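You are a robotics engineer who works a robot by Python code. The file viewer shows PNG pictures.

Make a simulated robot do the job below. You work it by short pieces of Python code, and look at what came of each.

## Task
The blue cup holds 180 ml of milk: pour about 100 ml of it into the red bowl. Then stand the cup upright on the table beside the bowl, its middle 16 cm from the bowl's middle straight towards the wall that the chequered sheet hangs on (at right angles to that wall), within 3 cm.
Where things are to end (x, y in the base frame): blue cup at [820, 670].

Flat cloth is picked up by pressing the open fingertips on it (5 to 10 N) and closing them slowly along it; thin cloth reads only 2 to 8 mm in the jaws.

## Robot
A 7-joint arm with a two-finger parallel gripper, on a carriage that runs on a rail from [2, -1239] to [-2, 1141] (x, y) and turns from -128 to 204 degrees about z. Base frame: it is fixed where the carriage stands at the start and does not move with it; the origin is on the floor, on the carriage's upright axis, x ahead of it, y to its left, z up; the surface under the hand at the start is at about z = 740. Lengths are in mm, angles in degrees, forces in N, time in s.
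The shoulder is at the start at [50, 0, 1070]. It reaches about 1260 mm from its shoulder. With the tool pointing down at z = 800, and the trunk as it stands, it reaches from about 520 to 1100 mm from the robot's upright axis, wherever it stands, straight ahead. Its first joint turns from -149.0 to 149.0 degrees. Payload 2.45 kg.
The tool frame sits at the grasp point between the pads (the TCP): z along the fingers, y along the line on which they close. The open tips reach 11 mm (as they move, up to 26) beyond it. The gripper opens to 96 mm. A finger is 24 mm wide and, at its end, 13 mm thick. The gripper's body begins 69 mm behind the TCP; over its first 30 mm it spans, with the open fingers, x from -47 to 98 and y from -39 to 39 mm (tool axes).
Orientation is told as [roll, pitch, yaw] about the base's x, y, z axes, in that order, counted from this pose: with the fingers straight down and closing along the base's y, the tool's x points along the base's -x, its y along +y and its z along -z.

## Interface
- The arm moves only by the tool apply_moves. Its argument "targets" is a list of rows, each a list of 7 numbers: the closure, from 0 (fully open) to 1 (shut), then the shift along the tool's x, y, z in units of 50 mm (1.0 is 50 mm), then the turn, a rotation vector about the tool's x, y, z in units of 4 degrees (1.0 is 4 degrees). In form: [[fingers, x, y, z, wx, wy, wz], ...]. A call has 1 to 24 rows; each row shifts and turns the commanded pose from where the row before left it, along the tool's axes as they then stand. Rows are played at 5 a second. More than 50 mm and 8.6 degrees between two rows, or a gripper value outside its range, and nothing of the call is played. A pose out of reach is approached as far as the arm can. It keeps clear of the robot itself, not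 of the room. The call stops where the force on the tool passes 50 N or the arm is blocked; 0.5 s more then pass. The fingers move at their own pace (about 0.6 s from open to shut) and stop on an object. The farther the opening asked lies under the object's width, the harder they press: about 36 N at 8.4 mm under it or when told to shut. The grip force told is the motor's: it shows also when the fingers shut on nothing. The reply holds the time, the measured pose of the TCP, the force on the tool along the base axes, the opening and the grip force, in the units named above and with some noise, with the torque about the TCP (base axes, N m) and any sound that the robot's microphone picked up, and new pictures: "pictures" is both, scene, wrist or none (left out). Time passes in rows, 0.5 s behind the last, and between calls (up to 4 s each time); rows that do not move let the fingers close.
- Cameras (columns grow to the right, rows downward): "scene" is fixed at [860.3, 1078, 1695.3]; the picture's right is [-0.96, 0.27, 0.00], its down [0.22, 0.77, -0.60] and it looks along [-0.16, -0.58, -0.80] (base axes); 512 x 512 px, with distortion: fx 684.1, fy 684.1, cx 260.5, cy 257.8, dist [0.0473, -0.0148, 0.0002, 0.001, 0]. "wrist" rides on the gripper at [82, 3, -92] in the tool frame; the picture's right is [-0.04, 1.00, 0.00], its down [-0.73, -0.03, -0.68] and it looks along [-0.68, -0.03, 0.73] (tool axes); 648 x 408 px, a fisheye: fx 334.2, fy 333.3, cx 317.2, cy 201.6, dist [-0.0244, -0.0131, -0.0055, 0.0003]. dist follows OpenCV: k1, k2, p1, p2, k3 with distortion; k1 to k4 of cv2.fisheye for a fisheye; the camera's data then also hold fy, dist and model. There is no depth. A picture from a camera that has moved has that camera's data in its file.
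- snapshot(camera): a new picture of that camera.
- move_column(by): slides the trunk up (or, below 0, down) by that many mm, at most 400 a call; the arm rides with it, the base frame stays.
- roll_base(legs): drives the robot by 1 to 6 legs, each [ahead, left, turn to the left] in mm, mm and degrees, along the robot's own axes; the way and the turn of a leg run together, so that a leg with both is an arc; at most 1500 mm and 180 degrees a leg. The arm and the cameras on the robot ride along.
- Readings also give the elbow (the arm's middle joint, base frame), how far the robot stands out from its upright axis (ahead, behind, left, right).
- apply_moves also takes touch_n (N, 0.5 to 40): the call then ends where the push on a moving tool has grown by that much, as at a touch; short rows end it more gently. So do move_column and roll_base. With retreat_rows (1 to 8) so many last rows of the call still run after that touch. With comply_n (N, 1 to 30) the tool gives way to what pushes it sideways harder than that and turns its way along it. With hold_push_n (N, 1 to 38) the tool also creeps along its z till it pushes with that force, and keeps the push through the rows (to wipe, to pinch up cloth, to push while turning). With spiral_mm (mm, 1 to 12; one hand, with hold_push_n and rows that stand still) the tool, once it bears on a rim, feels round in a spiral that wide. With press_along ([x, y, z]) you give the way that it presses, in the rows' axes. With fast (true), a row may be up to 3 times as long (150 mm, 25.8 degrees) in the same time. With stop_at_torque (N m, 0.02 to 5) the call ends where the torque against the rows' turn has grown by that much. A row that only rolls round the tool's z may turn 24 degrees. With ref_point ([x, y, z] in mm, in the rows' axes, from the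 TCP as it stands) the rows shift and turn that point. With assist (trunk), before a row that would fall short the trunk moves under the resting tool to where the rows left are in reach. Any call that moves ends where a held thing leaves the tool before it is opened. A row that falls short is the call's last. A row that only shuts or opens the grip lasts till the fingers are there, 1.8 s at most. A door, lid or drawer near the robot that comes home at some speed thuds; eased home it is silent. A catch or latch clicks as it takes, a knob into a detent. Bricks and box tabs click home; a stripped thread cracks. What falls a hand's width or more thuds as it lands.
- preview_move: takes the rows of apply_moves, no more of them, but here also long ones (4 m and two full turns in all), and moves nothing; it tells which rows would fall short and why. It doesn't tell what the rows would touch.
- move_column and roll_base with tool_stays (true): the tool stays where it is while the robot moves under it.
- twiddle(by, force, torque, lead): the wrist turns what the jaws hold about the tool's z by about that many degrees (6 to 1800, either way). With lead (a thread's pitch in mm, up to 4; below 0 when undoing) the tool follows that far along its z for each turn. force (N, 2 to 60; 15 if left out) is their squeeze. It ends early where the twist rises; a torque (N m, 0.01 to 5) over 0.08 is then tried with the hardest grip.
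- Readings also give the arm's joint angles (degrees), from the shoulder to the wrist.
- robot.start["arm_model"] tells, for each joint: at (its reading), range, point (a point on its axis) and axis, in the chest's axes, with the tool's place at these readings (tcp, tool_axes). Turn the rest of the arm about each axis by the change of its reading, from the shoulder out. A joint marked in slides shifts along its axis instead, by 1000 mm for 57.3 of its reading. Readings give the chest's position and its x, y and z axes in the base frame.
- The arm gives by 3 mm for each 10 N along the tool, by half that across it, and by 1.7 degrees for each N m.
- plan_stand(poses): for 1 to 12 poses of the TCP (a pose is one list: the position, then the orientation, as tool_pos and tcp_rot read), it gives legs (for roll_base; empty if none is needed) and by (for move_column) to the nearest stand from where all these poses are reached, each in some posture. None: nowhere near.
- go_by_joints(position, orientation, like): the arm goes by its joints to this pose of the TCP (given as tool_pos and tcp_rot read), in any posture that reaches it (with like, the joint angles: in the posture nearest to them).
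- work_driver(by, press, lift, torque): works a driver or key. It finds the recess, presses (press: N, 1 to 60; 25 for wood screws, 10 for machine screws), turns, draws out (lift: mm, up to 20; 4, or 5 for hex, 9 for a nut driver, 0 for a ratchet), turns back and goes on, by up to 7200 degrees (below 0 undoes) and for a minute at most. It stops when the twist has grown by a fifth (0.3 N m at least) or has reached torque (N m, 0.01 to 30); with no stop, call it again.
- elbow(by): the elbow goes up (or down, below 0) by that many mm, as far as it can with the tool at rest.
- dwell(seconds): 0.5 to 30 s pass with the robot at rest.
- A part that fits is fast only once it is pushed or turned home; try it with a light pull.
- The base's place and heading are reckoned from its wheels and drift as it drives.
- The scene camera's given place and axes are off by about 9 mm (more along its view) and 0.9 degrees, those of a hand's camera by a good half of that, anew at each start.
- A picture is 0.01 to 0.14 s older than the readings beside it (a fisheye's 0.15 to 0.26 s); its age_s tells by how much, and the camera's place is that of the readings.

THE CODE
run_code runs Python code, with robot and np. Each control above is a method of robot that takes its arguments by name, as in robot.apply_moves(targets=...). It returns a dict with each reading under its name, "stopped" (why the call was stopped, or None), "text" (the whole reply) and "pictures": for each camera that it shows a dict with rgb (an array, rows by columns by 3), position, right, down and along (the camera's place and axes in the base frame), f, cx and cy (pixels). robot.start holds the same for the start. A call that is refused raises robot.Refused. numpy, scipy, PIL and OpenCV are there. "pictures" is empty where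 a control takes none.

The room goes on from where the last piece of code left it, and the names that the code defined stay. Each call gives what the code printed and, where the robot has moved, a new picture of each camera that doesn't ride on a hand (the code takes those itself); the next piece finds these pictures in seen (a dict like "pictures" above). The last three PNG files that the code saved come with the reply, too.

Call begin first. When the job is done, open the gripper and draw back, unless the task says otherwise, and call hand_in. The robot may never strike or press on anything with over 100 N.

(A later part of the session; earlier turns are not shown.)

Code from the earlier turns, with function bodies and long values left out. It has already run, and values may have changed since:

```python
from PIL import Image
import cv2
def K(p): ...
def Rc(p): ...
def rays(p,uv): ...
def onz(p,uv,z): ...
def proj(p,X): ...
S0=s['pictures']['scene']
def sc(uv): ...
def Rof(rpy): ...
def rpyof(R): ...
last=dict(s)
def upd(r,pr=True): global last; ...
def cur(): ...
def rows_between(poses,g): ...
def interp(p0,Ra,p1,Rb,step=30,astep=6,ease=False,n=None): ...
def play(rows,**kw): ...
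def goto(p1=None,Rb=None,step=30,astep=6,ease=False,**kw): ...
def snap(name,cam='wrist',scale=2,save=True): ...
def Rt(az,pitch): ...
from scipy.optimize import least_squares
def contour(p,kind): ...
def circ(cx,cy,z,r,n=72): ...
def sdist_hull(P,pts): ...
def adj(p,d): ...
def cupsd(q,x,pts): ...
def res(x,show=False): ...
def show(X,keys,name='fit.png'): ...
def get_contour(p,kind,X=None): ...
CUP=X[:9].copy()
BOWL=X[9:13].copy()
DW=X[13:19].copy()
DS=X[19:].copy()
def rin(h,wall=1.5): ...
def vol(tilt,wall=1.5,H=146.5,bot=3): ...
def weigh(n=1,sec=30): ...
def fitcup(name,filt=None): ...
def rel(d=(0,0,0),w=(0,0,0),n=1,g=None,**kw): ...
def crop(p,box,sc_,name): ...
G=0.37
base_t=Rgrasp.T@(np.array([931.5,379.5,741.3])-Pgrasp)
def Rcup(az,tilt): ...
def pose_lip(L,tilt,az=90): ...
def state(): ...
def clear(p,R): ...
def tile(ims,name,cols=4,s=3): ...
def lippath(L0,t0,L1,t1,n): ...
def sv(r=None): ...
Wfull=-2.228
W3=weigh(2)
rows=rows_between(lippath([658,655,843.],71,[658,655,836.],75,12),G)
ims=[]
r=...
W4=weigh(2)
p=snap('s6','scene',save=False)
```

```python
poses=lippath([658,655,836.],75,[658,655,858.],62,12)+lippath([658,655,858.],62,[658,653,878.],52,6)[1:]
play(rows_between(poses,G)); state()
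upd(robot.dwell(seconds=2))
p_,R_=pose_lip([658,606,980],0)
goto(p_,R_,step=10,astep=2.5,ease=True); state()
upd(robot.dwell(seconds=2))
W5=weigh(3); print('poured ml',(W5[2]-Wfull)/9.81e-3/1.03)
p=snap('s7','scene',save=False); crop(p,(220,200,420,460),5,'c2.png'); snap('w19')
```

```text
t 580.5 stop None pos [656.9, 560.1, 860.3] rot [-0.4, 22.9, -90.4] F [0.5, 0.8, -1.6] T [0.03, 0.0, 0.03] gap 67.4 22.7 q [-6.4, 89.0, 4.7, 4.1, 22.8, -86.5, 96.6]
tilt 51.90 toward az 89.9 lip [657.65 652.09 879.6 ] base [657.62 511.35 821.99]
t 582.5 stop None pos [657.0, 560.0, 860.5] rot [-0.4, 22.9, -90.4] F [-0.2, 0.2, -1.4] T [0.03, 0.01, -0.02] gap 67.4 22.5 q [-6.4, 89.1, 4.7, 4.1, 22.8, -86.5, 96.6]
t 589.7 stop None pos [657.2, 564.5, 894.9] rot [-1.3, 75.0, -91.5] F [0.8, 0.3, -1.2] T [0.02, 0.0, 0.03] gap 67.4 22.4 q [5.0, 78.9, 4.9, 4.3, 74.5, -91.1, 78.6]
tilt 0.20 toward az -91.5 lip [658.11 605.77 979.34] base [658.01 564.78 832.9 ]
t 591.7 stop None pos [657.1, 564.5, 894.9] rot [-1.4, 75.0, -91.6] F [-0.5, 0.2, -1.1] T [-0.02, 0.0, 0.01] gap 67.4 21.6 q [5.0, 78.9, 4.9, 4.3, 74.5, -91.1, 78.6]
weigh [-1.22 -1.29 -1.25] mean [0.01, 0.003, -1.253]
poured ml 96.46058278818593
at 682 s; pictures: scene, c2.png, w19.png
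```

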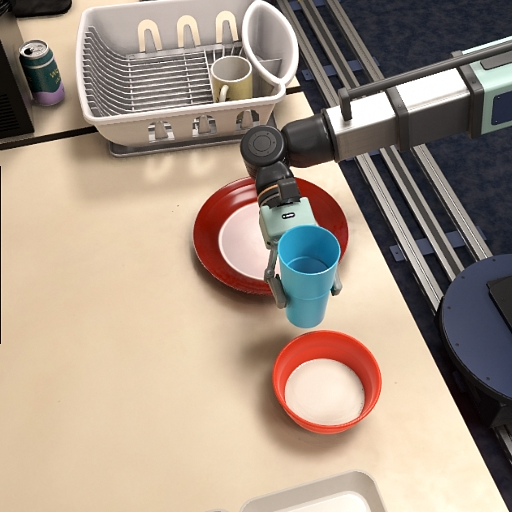

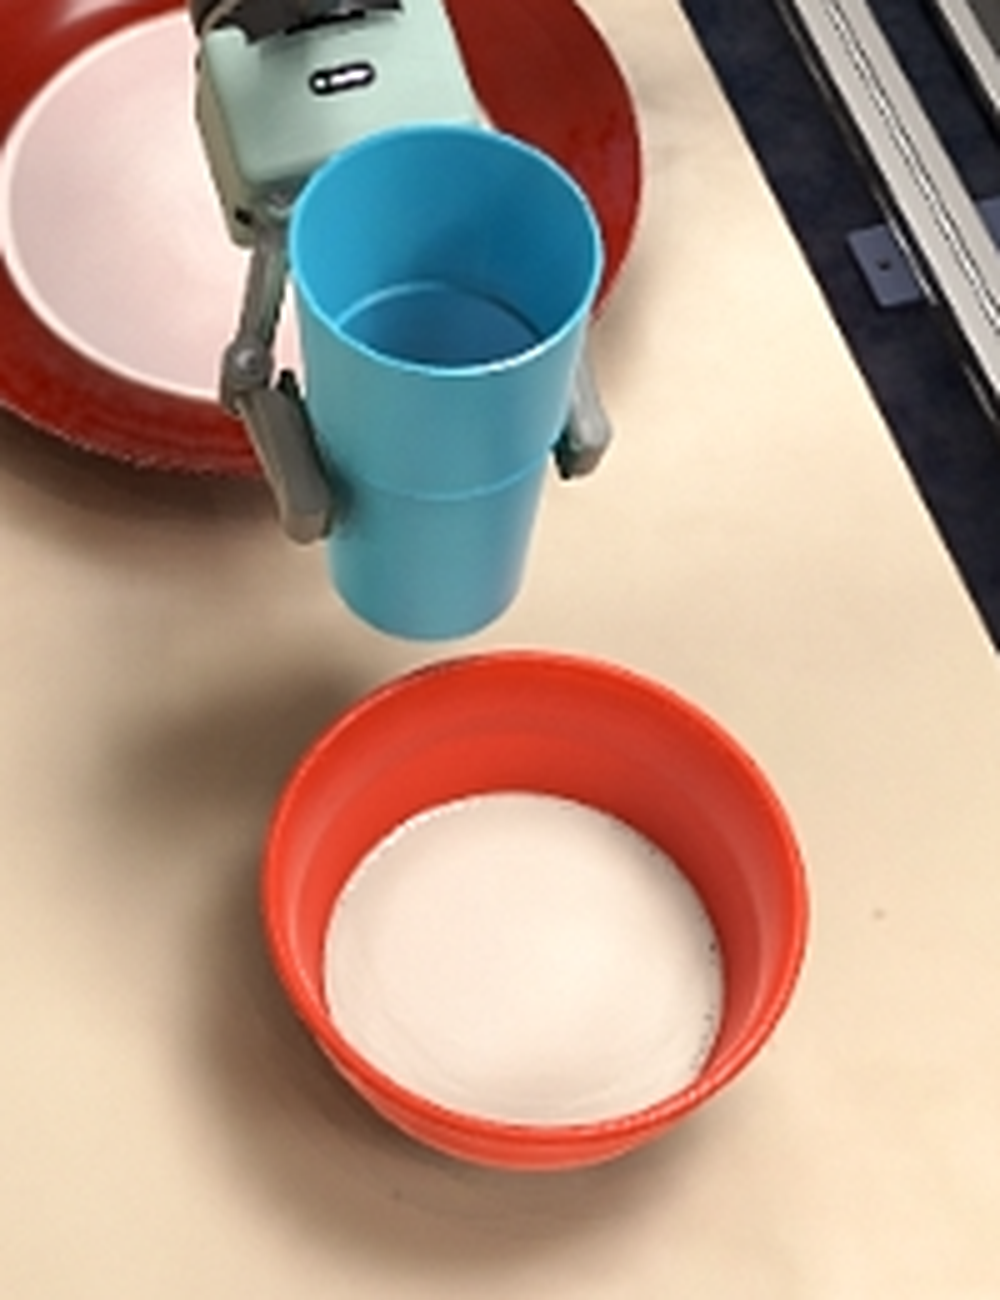

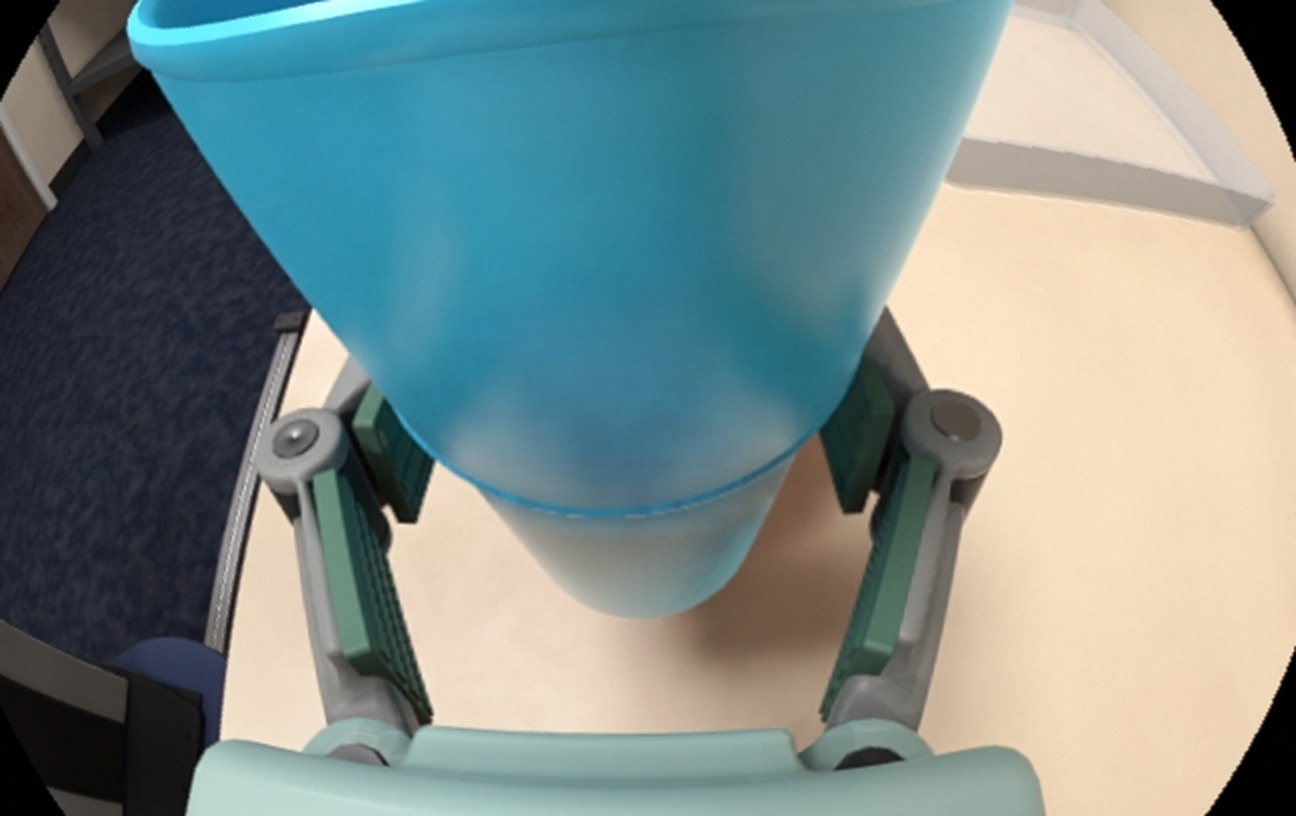

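```python
def pose_base(B,tilt=0.6,az=90):
    R=Rcup(az,tilt); return np.array(B,float)-R@base_t,R
goto(*pose_base([815,575,835]),step=18,ease=True)
goto(*pose_base([819,668,800]),step=15,ease=True)
goto(*pose_base([819,668,752]),step=8,ease=True,touch_n=5)
upd(robot.dwell(seconds=1)); state(); print(last['mean force'])
snap('w20')
```

```text
t 684.8 stop None pos [814.0, 574.7, 897.5] rot [-0.3, 74.5, -90.5] F [0.0, -0.4, -0.5] T [-0.04, 0.02, -0.02] gap 67.4 22.2 q [3.3, 81.6, 9.3, 8.7, 74.2, -90.1, 81.3]
t 687.3 stop None pos [818.6, 670.3, 863.1] rot [-0.8, 73.9, -90.9] F [-0.1, 0.5, -1.5] T [-0.01, -0.02, -0.01] gap 67.4 22.5 q [-3.8, 79.2, 9.6, 9.0, 75.0, -82.6, 81.0]
t 690.1 stop None pos [818.4, 668.0, 812.5] rot [-2.2, 74.0, -91.8] F [0.2, 0.3, -0.7] T [0.03, 0.02, 0.0] gap 67.4 22.1 q [-3.6, 75.7, 9.9, 9.4, 75.4, -82.4, 77.8]
t 691.1 stop None pos [818.4, 668.2, 812.4] rot [-2.2, 73.9, -91.8] F [-0.4, 0.3, -1.1] T [-0.03, 0.0, -0.01] gap 67.4 22.8 q [-3.7, 75.7, 9.9, 9.4, 75.4, -82.3, 77.8]
tilt 0.93 toward az 73.5 lip [819.29 711.08 896.04] base [818.92 667.3  750.4 ]
[-0.03, -0.18, -1.23]
at 691 s; pictures: scene, w20.png
```

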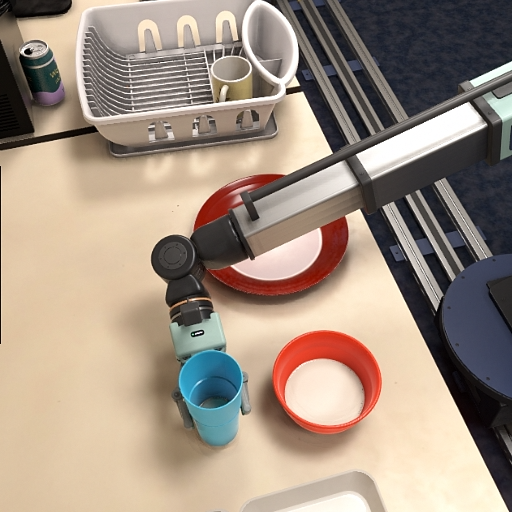

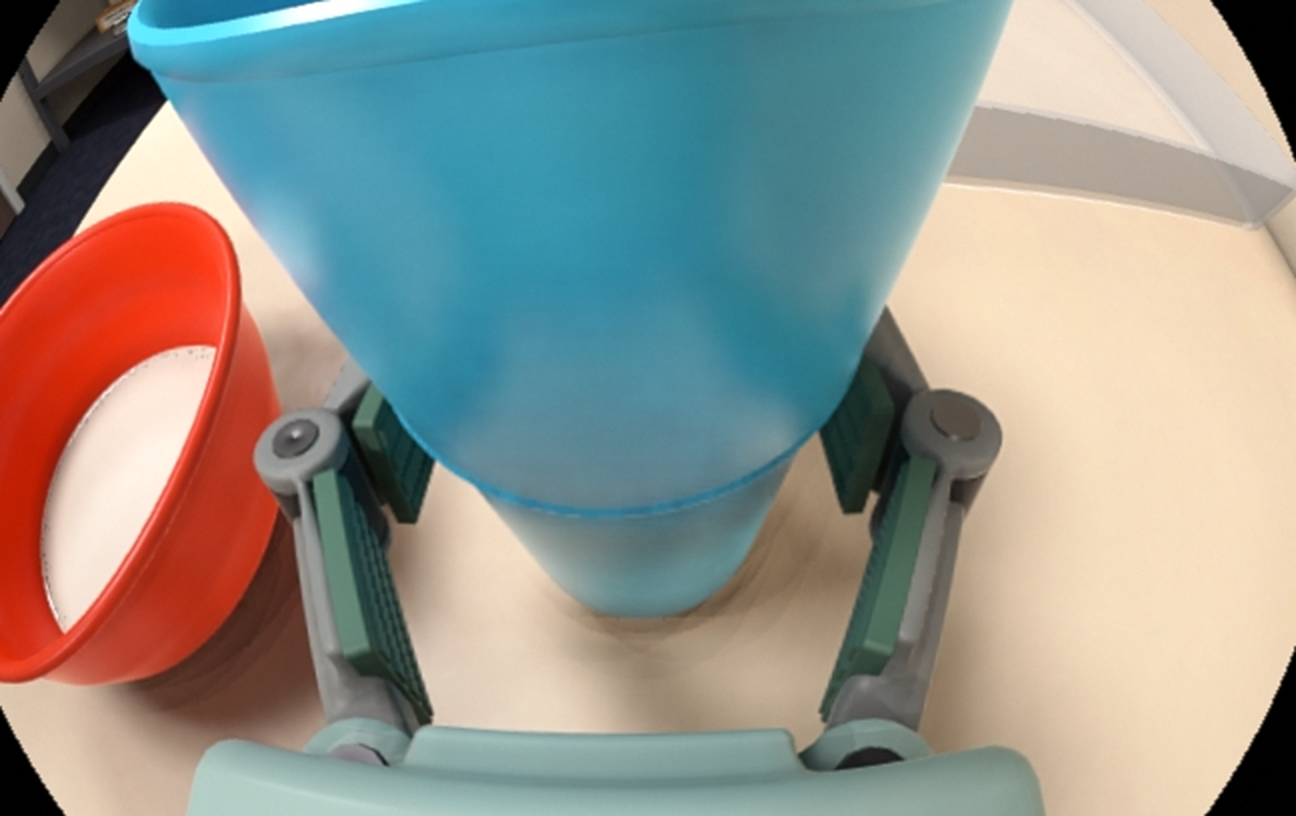

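```python
p,R=cur()
rel(R.T@np.array([0,0,-14.]),n=20,touch_n=2.5)
upd(robot.dwell(seconds=2)); state(); print(last['mean force'])
```

```text
t 695.0 stop stopped in row 17: the force on the tool changed by as much as was asked; the commanded pose now lies on the row's line, as far along as the tool got pos [817.9, 668.9, 803.0] rot [-2.1, 74.0, -91.9] F [-0.3, 0.3, 1.2] T [0.04, 0.03, 0.02] gap 67.4 22.2 q [-3.6, 74.9, 10.0, 9.4, 75.6, -82.2, 77.1]
t 697.0 stop None pos [817.9, 668.9, 803.0] rot [-2.1, 74.0, -91.9] F [0.1, 0.3, 0.6] T [0.03, -0.01, 0.01] gap 67.4 22.5 q [-3.6, 74.9, 10.0, 9.4, 75.6, -82.2, 77.1]
tilt 0.83 toward az 73.4 lip [818.89 711.63 886.71] base [818.45 668.11 741.  ]
[0.19, 0.38, 0.24]
at 697 s; pictures: scene
```

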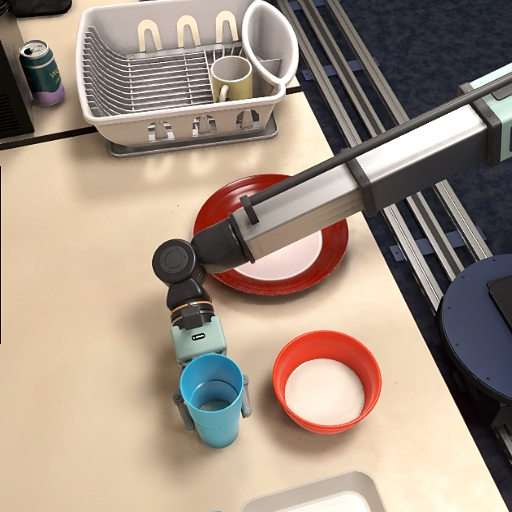

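```python
for g in (0.31,0.25,0.15,0.0):
    G=g; rel(n=2)
snap('w21')
rel((0,0,-90),n=10,touch_n=4)
upd(robot.dwell(seconds=1)); snap('w22')
```

```text
t 697.5 stop None pos [817.9, 669.0, 802.8] rot [-2.1, 74.0, -91.8] F [-0.9, 0.8, 0.8] T [-0.02, -0.01, 0.01] gap 68.8 8.7 q [-3.6, 74.9, 10.0, 9.4, 75.6, -82.2, 77.1]
t 699.0 stop None pos [819.9, 668.6, 804.0] rot [-2.1, 74.0, -91.8] F [-0.4, 0.3, 0.2] T [0.0, -0.04, -0.01] gap 72.6 0.1 q [-3.7, 74.9, 10.0, 9.5, 75.6, -82.1, 77.1]
t 699.8 stop None pos [819.9, 668.6, 803.9] rot [-2.1, 74.0, -91.8] F [-1.0, -0.1, 0.2] T [-0.02, -0.01, 0.0] gap 81.4 0.0 q [-3.7, 74.9, 10.0, 9.5, 75.6, -82.1, 77.1]
t 700.5 stop None pos [819.9, 668.6, 803.9] rot [-2.1, 74.0, -91.8] F [0.4, 0.5, 0.7] T [0.02, -0.01, 0.03] gap 96.0 0.1 q [-3.7, 74.9, 10.0, 9.5, 75.6, -82.1, 77.1]
t 704.6 stop None pos [816.9, 582.1, 827.6] rot [-2.1, 74.0, -91.8] F [-0.7, 0.0, 0.7] T [0.04, 0.0, -0.01] gap 96.0 0.1 q [2.7, 76.6, 9.8, 9.2, 74.0, -88.6, 77.1]
t 705.6 stop None pos [817.0, 582.0, 827.5] rot [-2.1, 74.1, -92.0] F [0.4, 0.8, 0.4] T [-0.01, 0.03, 0.01] gap 96.0 0.2 q [2.7, 76.6, 9.8, 9.2, 74.0, -88.6, 77.1]
at 706 s; pictures: scene, w21.png, w22.png
```

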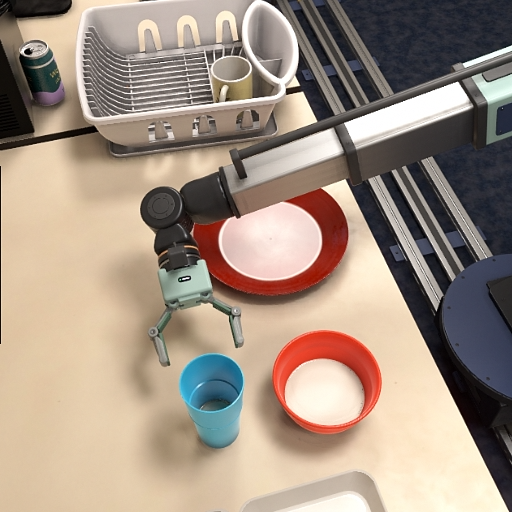

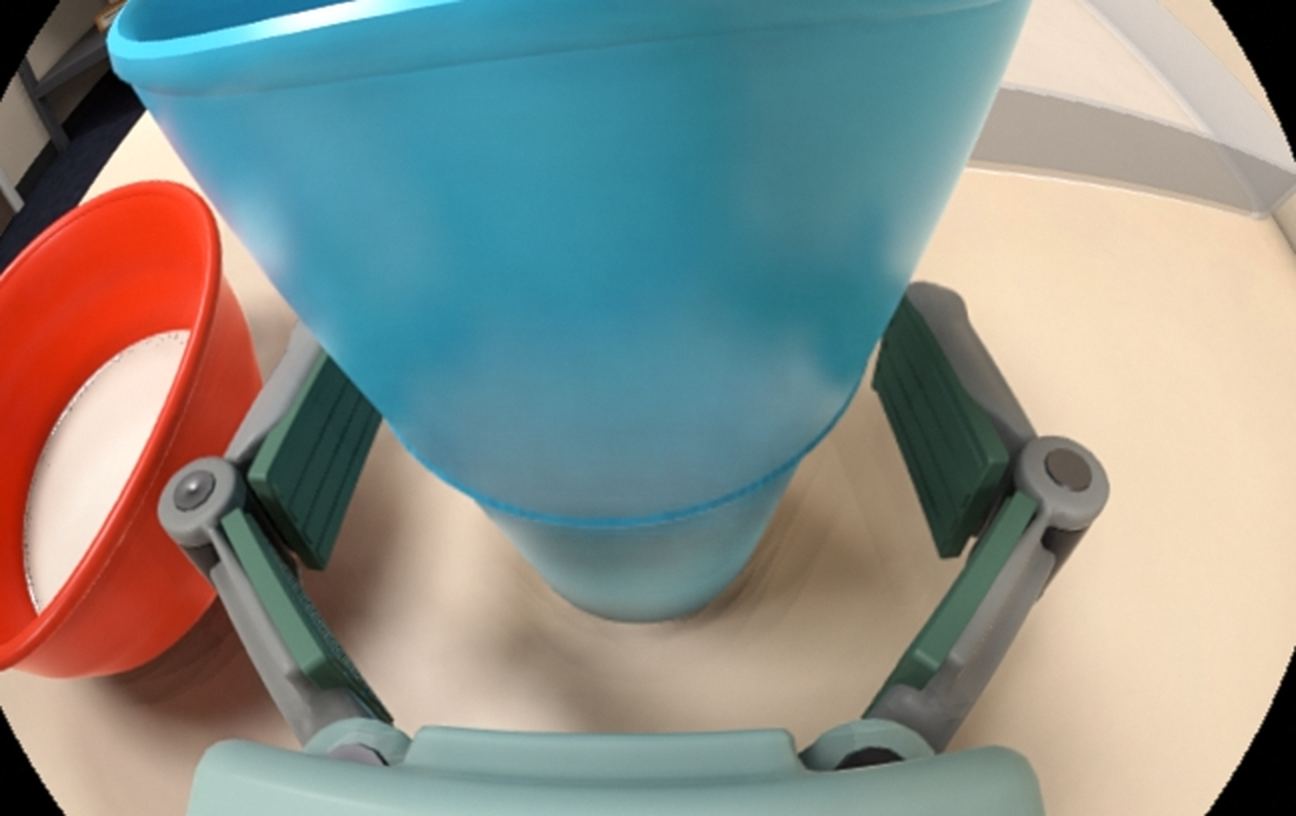

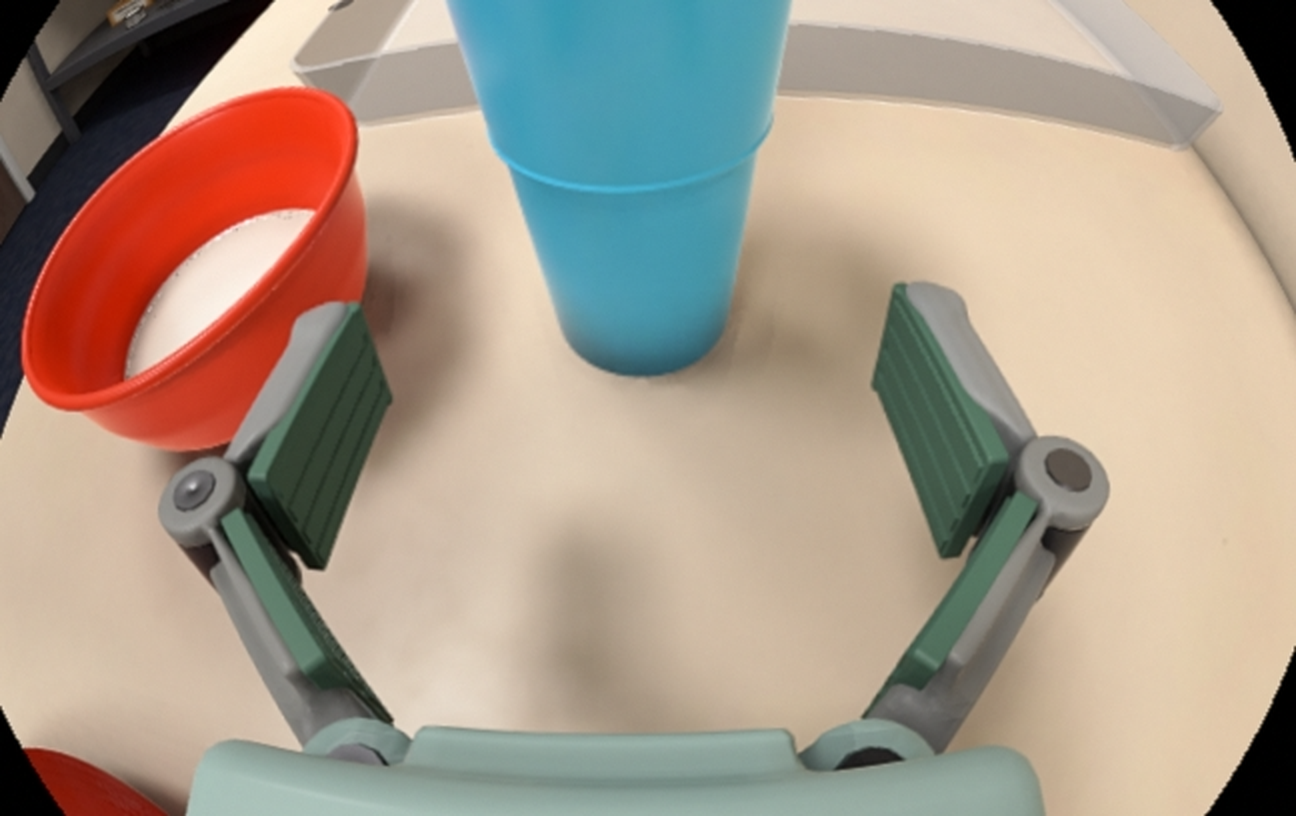

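```python
goto([817,555,960],step=25)
goto([745,630,1040],Rt(90,45),step=25)
upd(robot.dwell(seconds=1)); p=snap('w23')
q=adj(p,DW)
c=get_contour(p,'cup'); so=least_squares(lambda v:cupsd(q,np.r_[v,CUP[2:]],c),[819,668],loss='soft_l1')
cb=get_contour(p,'bowl'); sb=least_squares(lambda v:sdist_hull(proj(q,circ(v[0],v[1],*BOWL[2:])),cb),BOWL[:2],loss='soft_l1')
print('wrist: cup',so.x,np.std(so.fun),'bowl',sb.x,np.std(sb.fun),'diff',so.x-sb.x)
goto([760,430,1100],Rt(80,55),step=30)
Z1=weigh(2)
p=snap('s8','scene',scale=2); q=adj(p,DS)
c=get_contour(p,'cup'); so=least_squares(lambda v:cupsd(q,np.r_[v,CUP[2:]],c),[819,668],loss='soft_l1')
print('scene: cup',so.x,np.std(so.fun))
d=np.abs(p['rgb'].astype(int)-S0['rgb'].astype(int)).max(2)
Image.fromarray(np.clip(d*4,0,255).astype(np.uint8)).resize((1024,1024)).save('diff.png')
```

```text
t 707.3 stop None pos [819.0, 556.4, 960.3] rot [-2.1, 74.0, -91.8] F [1.1, 0.7, -0.1] T [-0.03, 0.01, 0.03] gap 96.0 0.0 q [4.7, 86.2, 9.2, 8.7, 73.7, -93.1, 85.7]
t 709.0 stop None pos [745.5, 627.8, 1040.6] rot [0.1, 45.1, -90.1] F [-0.5, 0.4, -1.2] T [-0.02, 0.0, 0.02] gap 96.0 0.1 q [-5.3, 100.1, 7.4, 6.9, 44.8, -92.7, 101.4]
t 710.0 stop None pos [745.2, 627.8, 1040.8] rot [0.1, 45.3, -89.9] F [0.5, -0.8, 1.0] T [0.0, 0.01, 0.03] gap 96.0 0.0 q [-5.3, 100.0, 7.4, 6.9, 45.0, -92.8, 101.3]
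wrist: cup [817.96 666.98] 2.884475756056488 bowl [657.33 665.97] 4.612669137848496 diff [160.63   1.02]
t 711.9 stop None pos [758.0, 431.5, 1098.4] rot [0.3, 34.9, -100.0] F [0.2, 0.7, -0.3] T [-0.01, 0.0, -0.02] gap 96.0 0.0 q [8.3, 106.5, 7.8, 7.3, 35.7, -101.9, 101.5]
weigh [-0.02  0.02] mean [-0.01, 0.0, 0.0]
scene: cup [820.01 667.33] 0.5011811196398543
at 772 s; pictures: scene, w23.png, s8.png, diff.png
```

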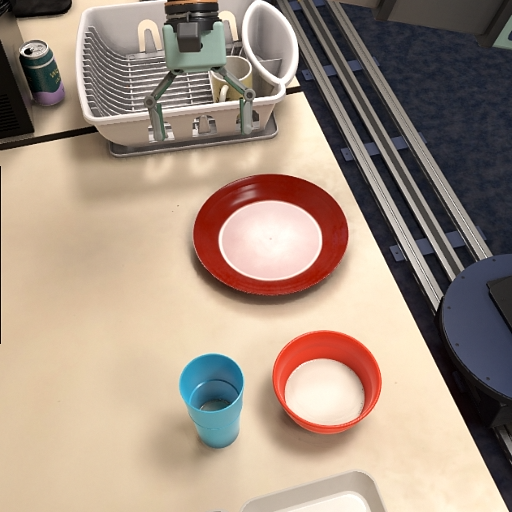

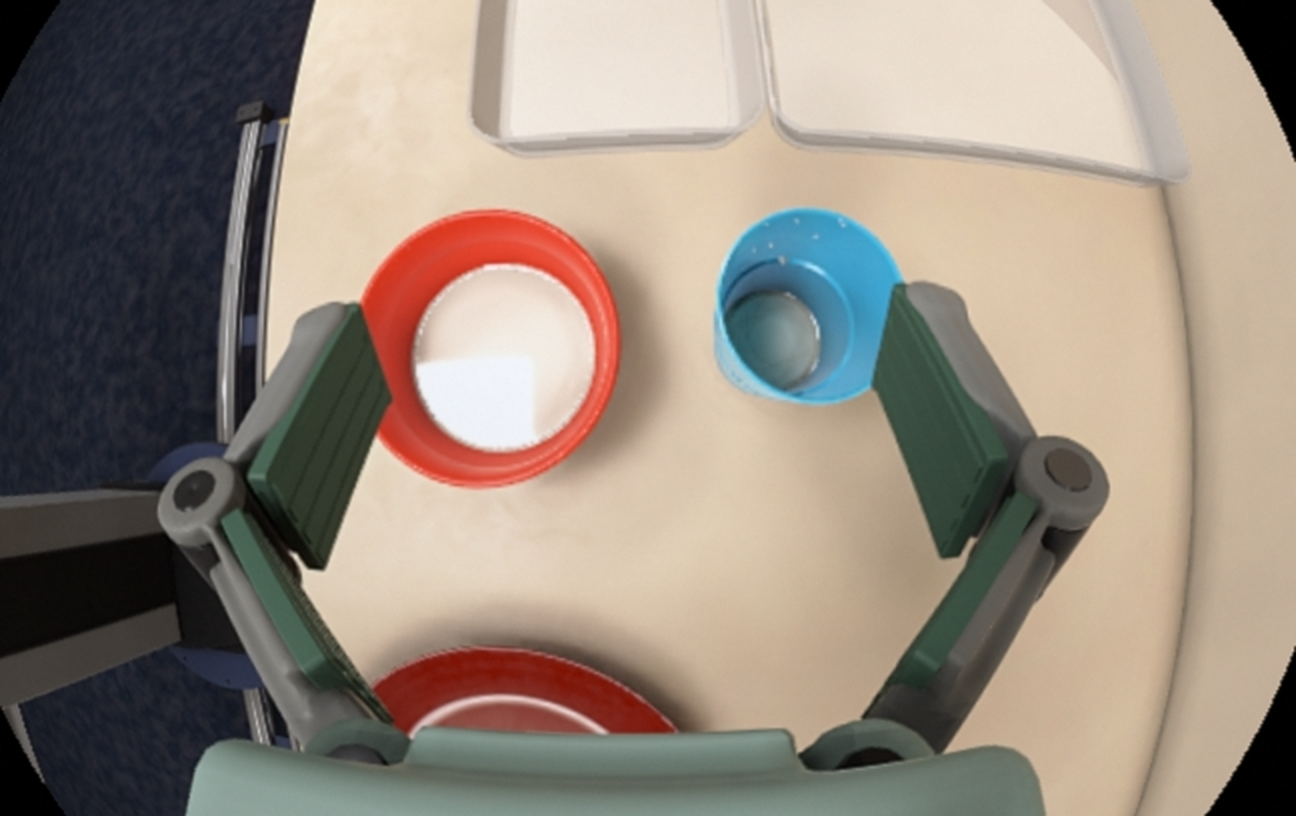

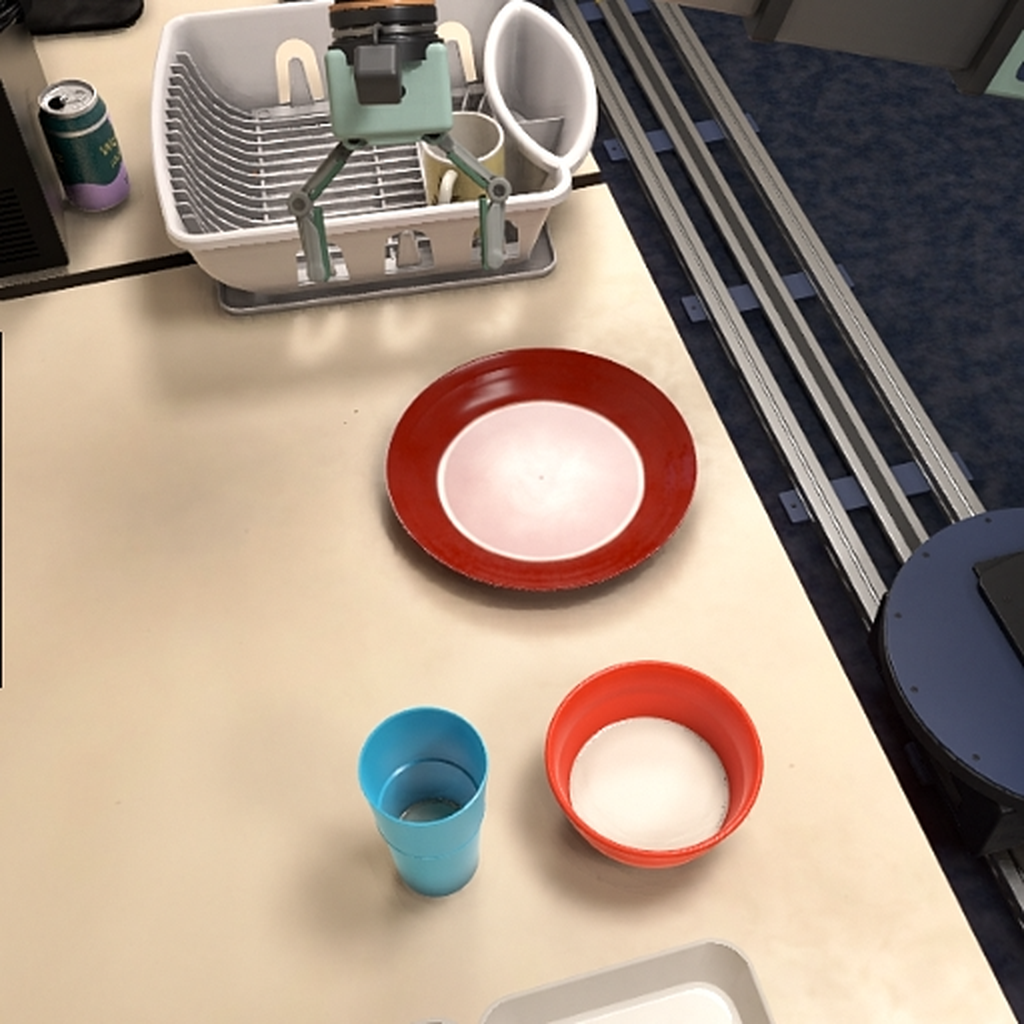

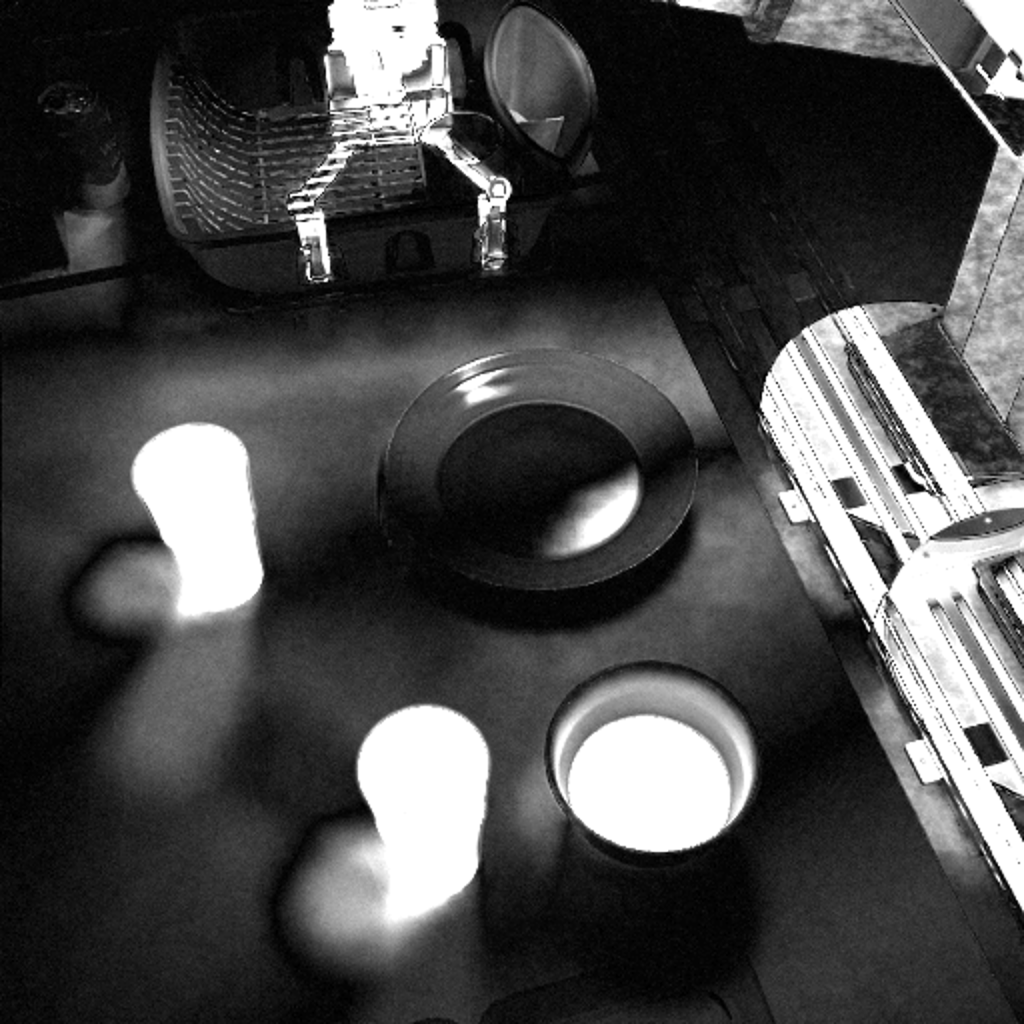

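Request:
hand_in()

```text
Handed in.
```

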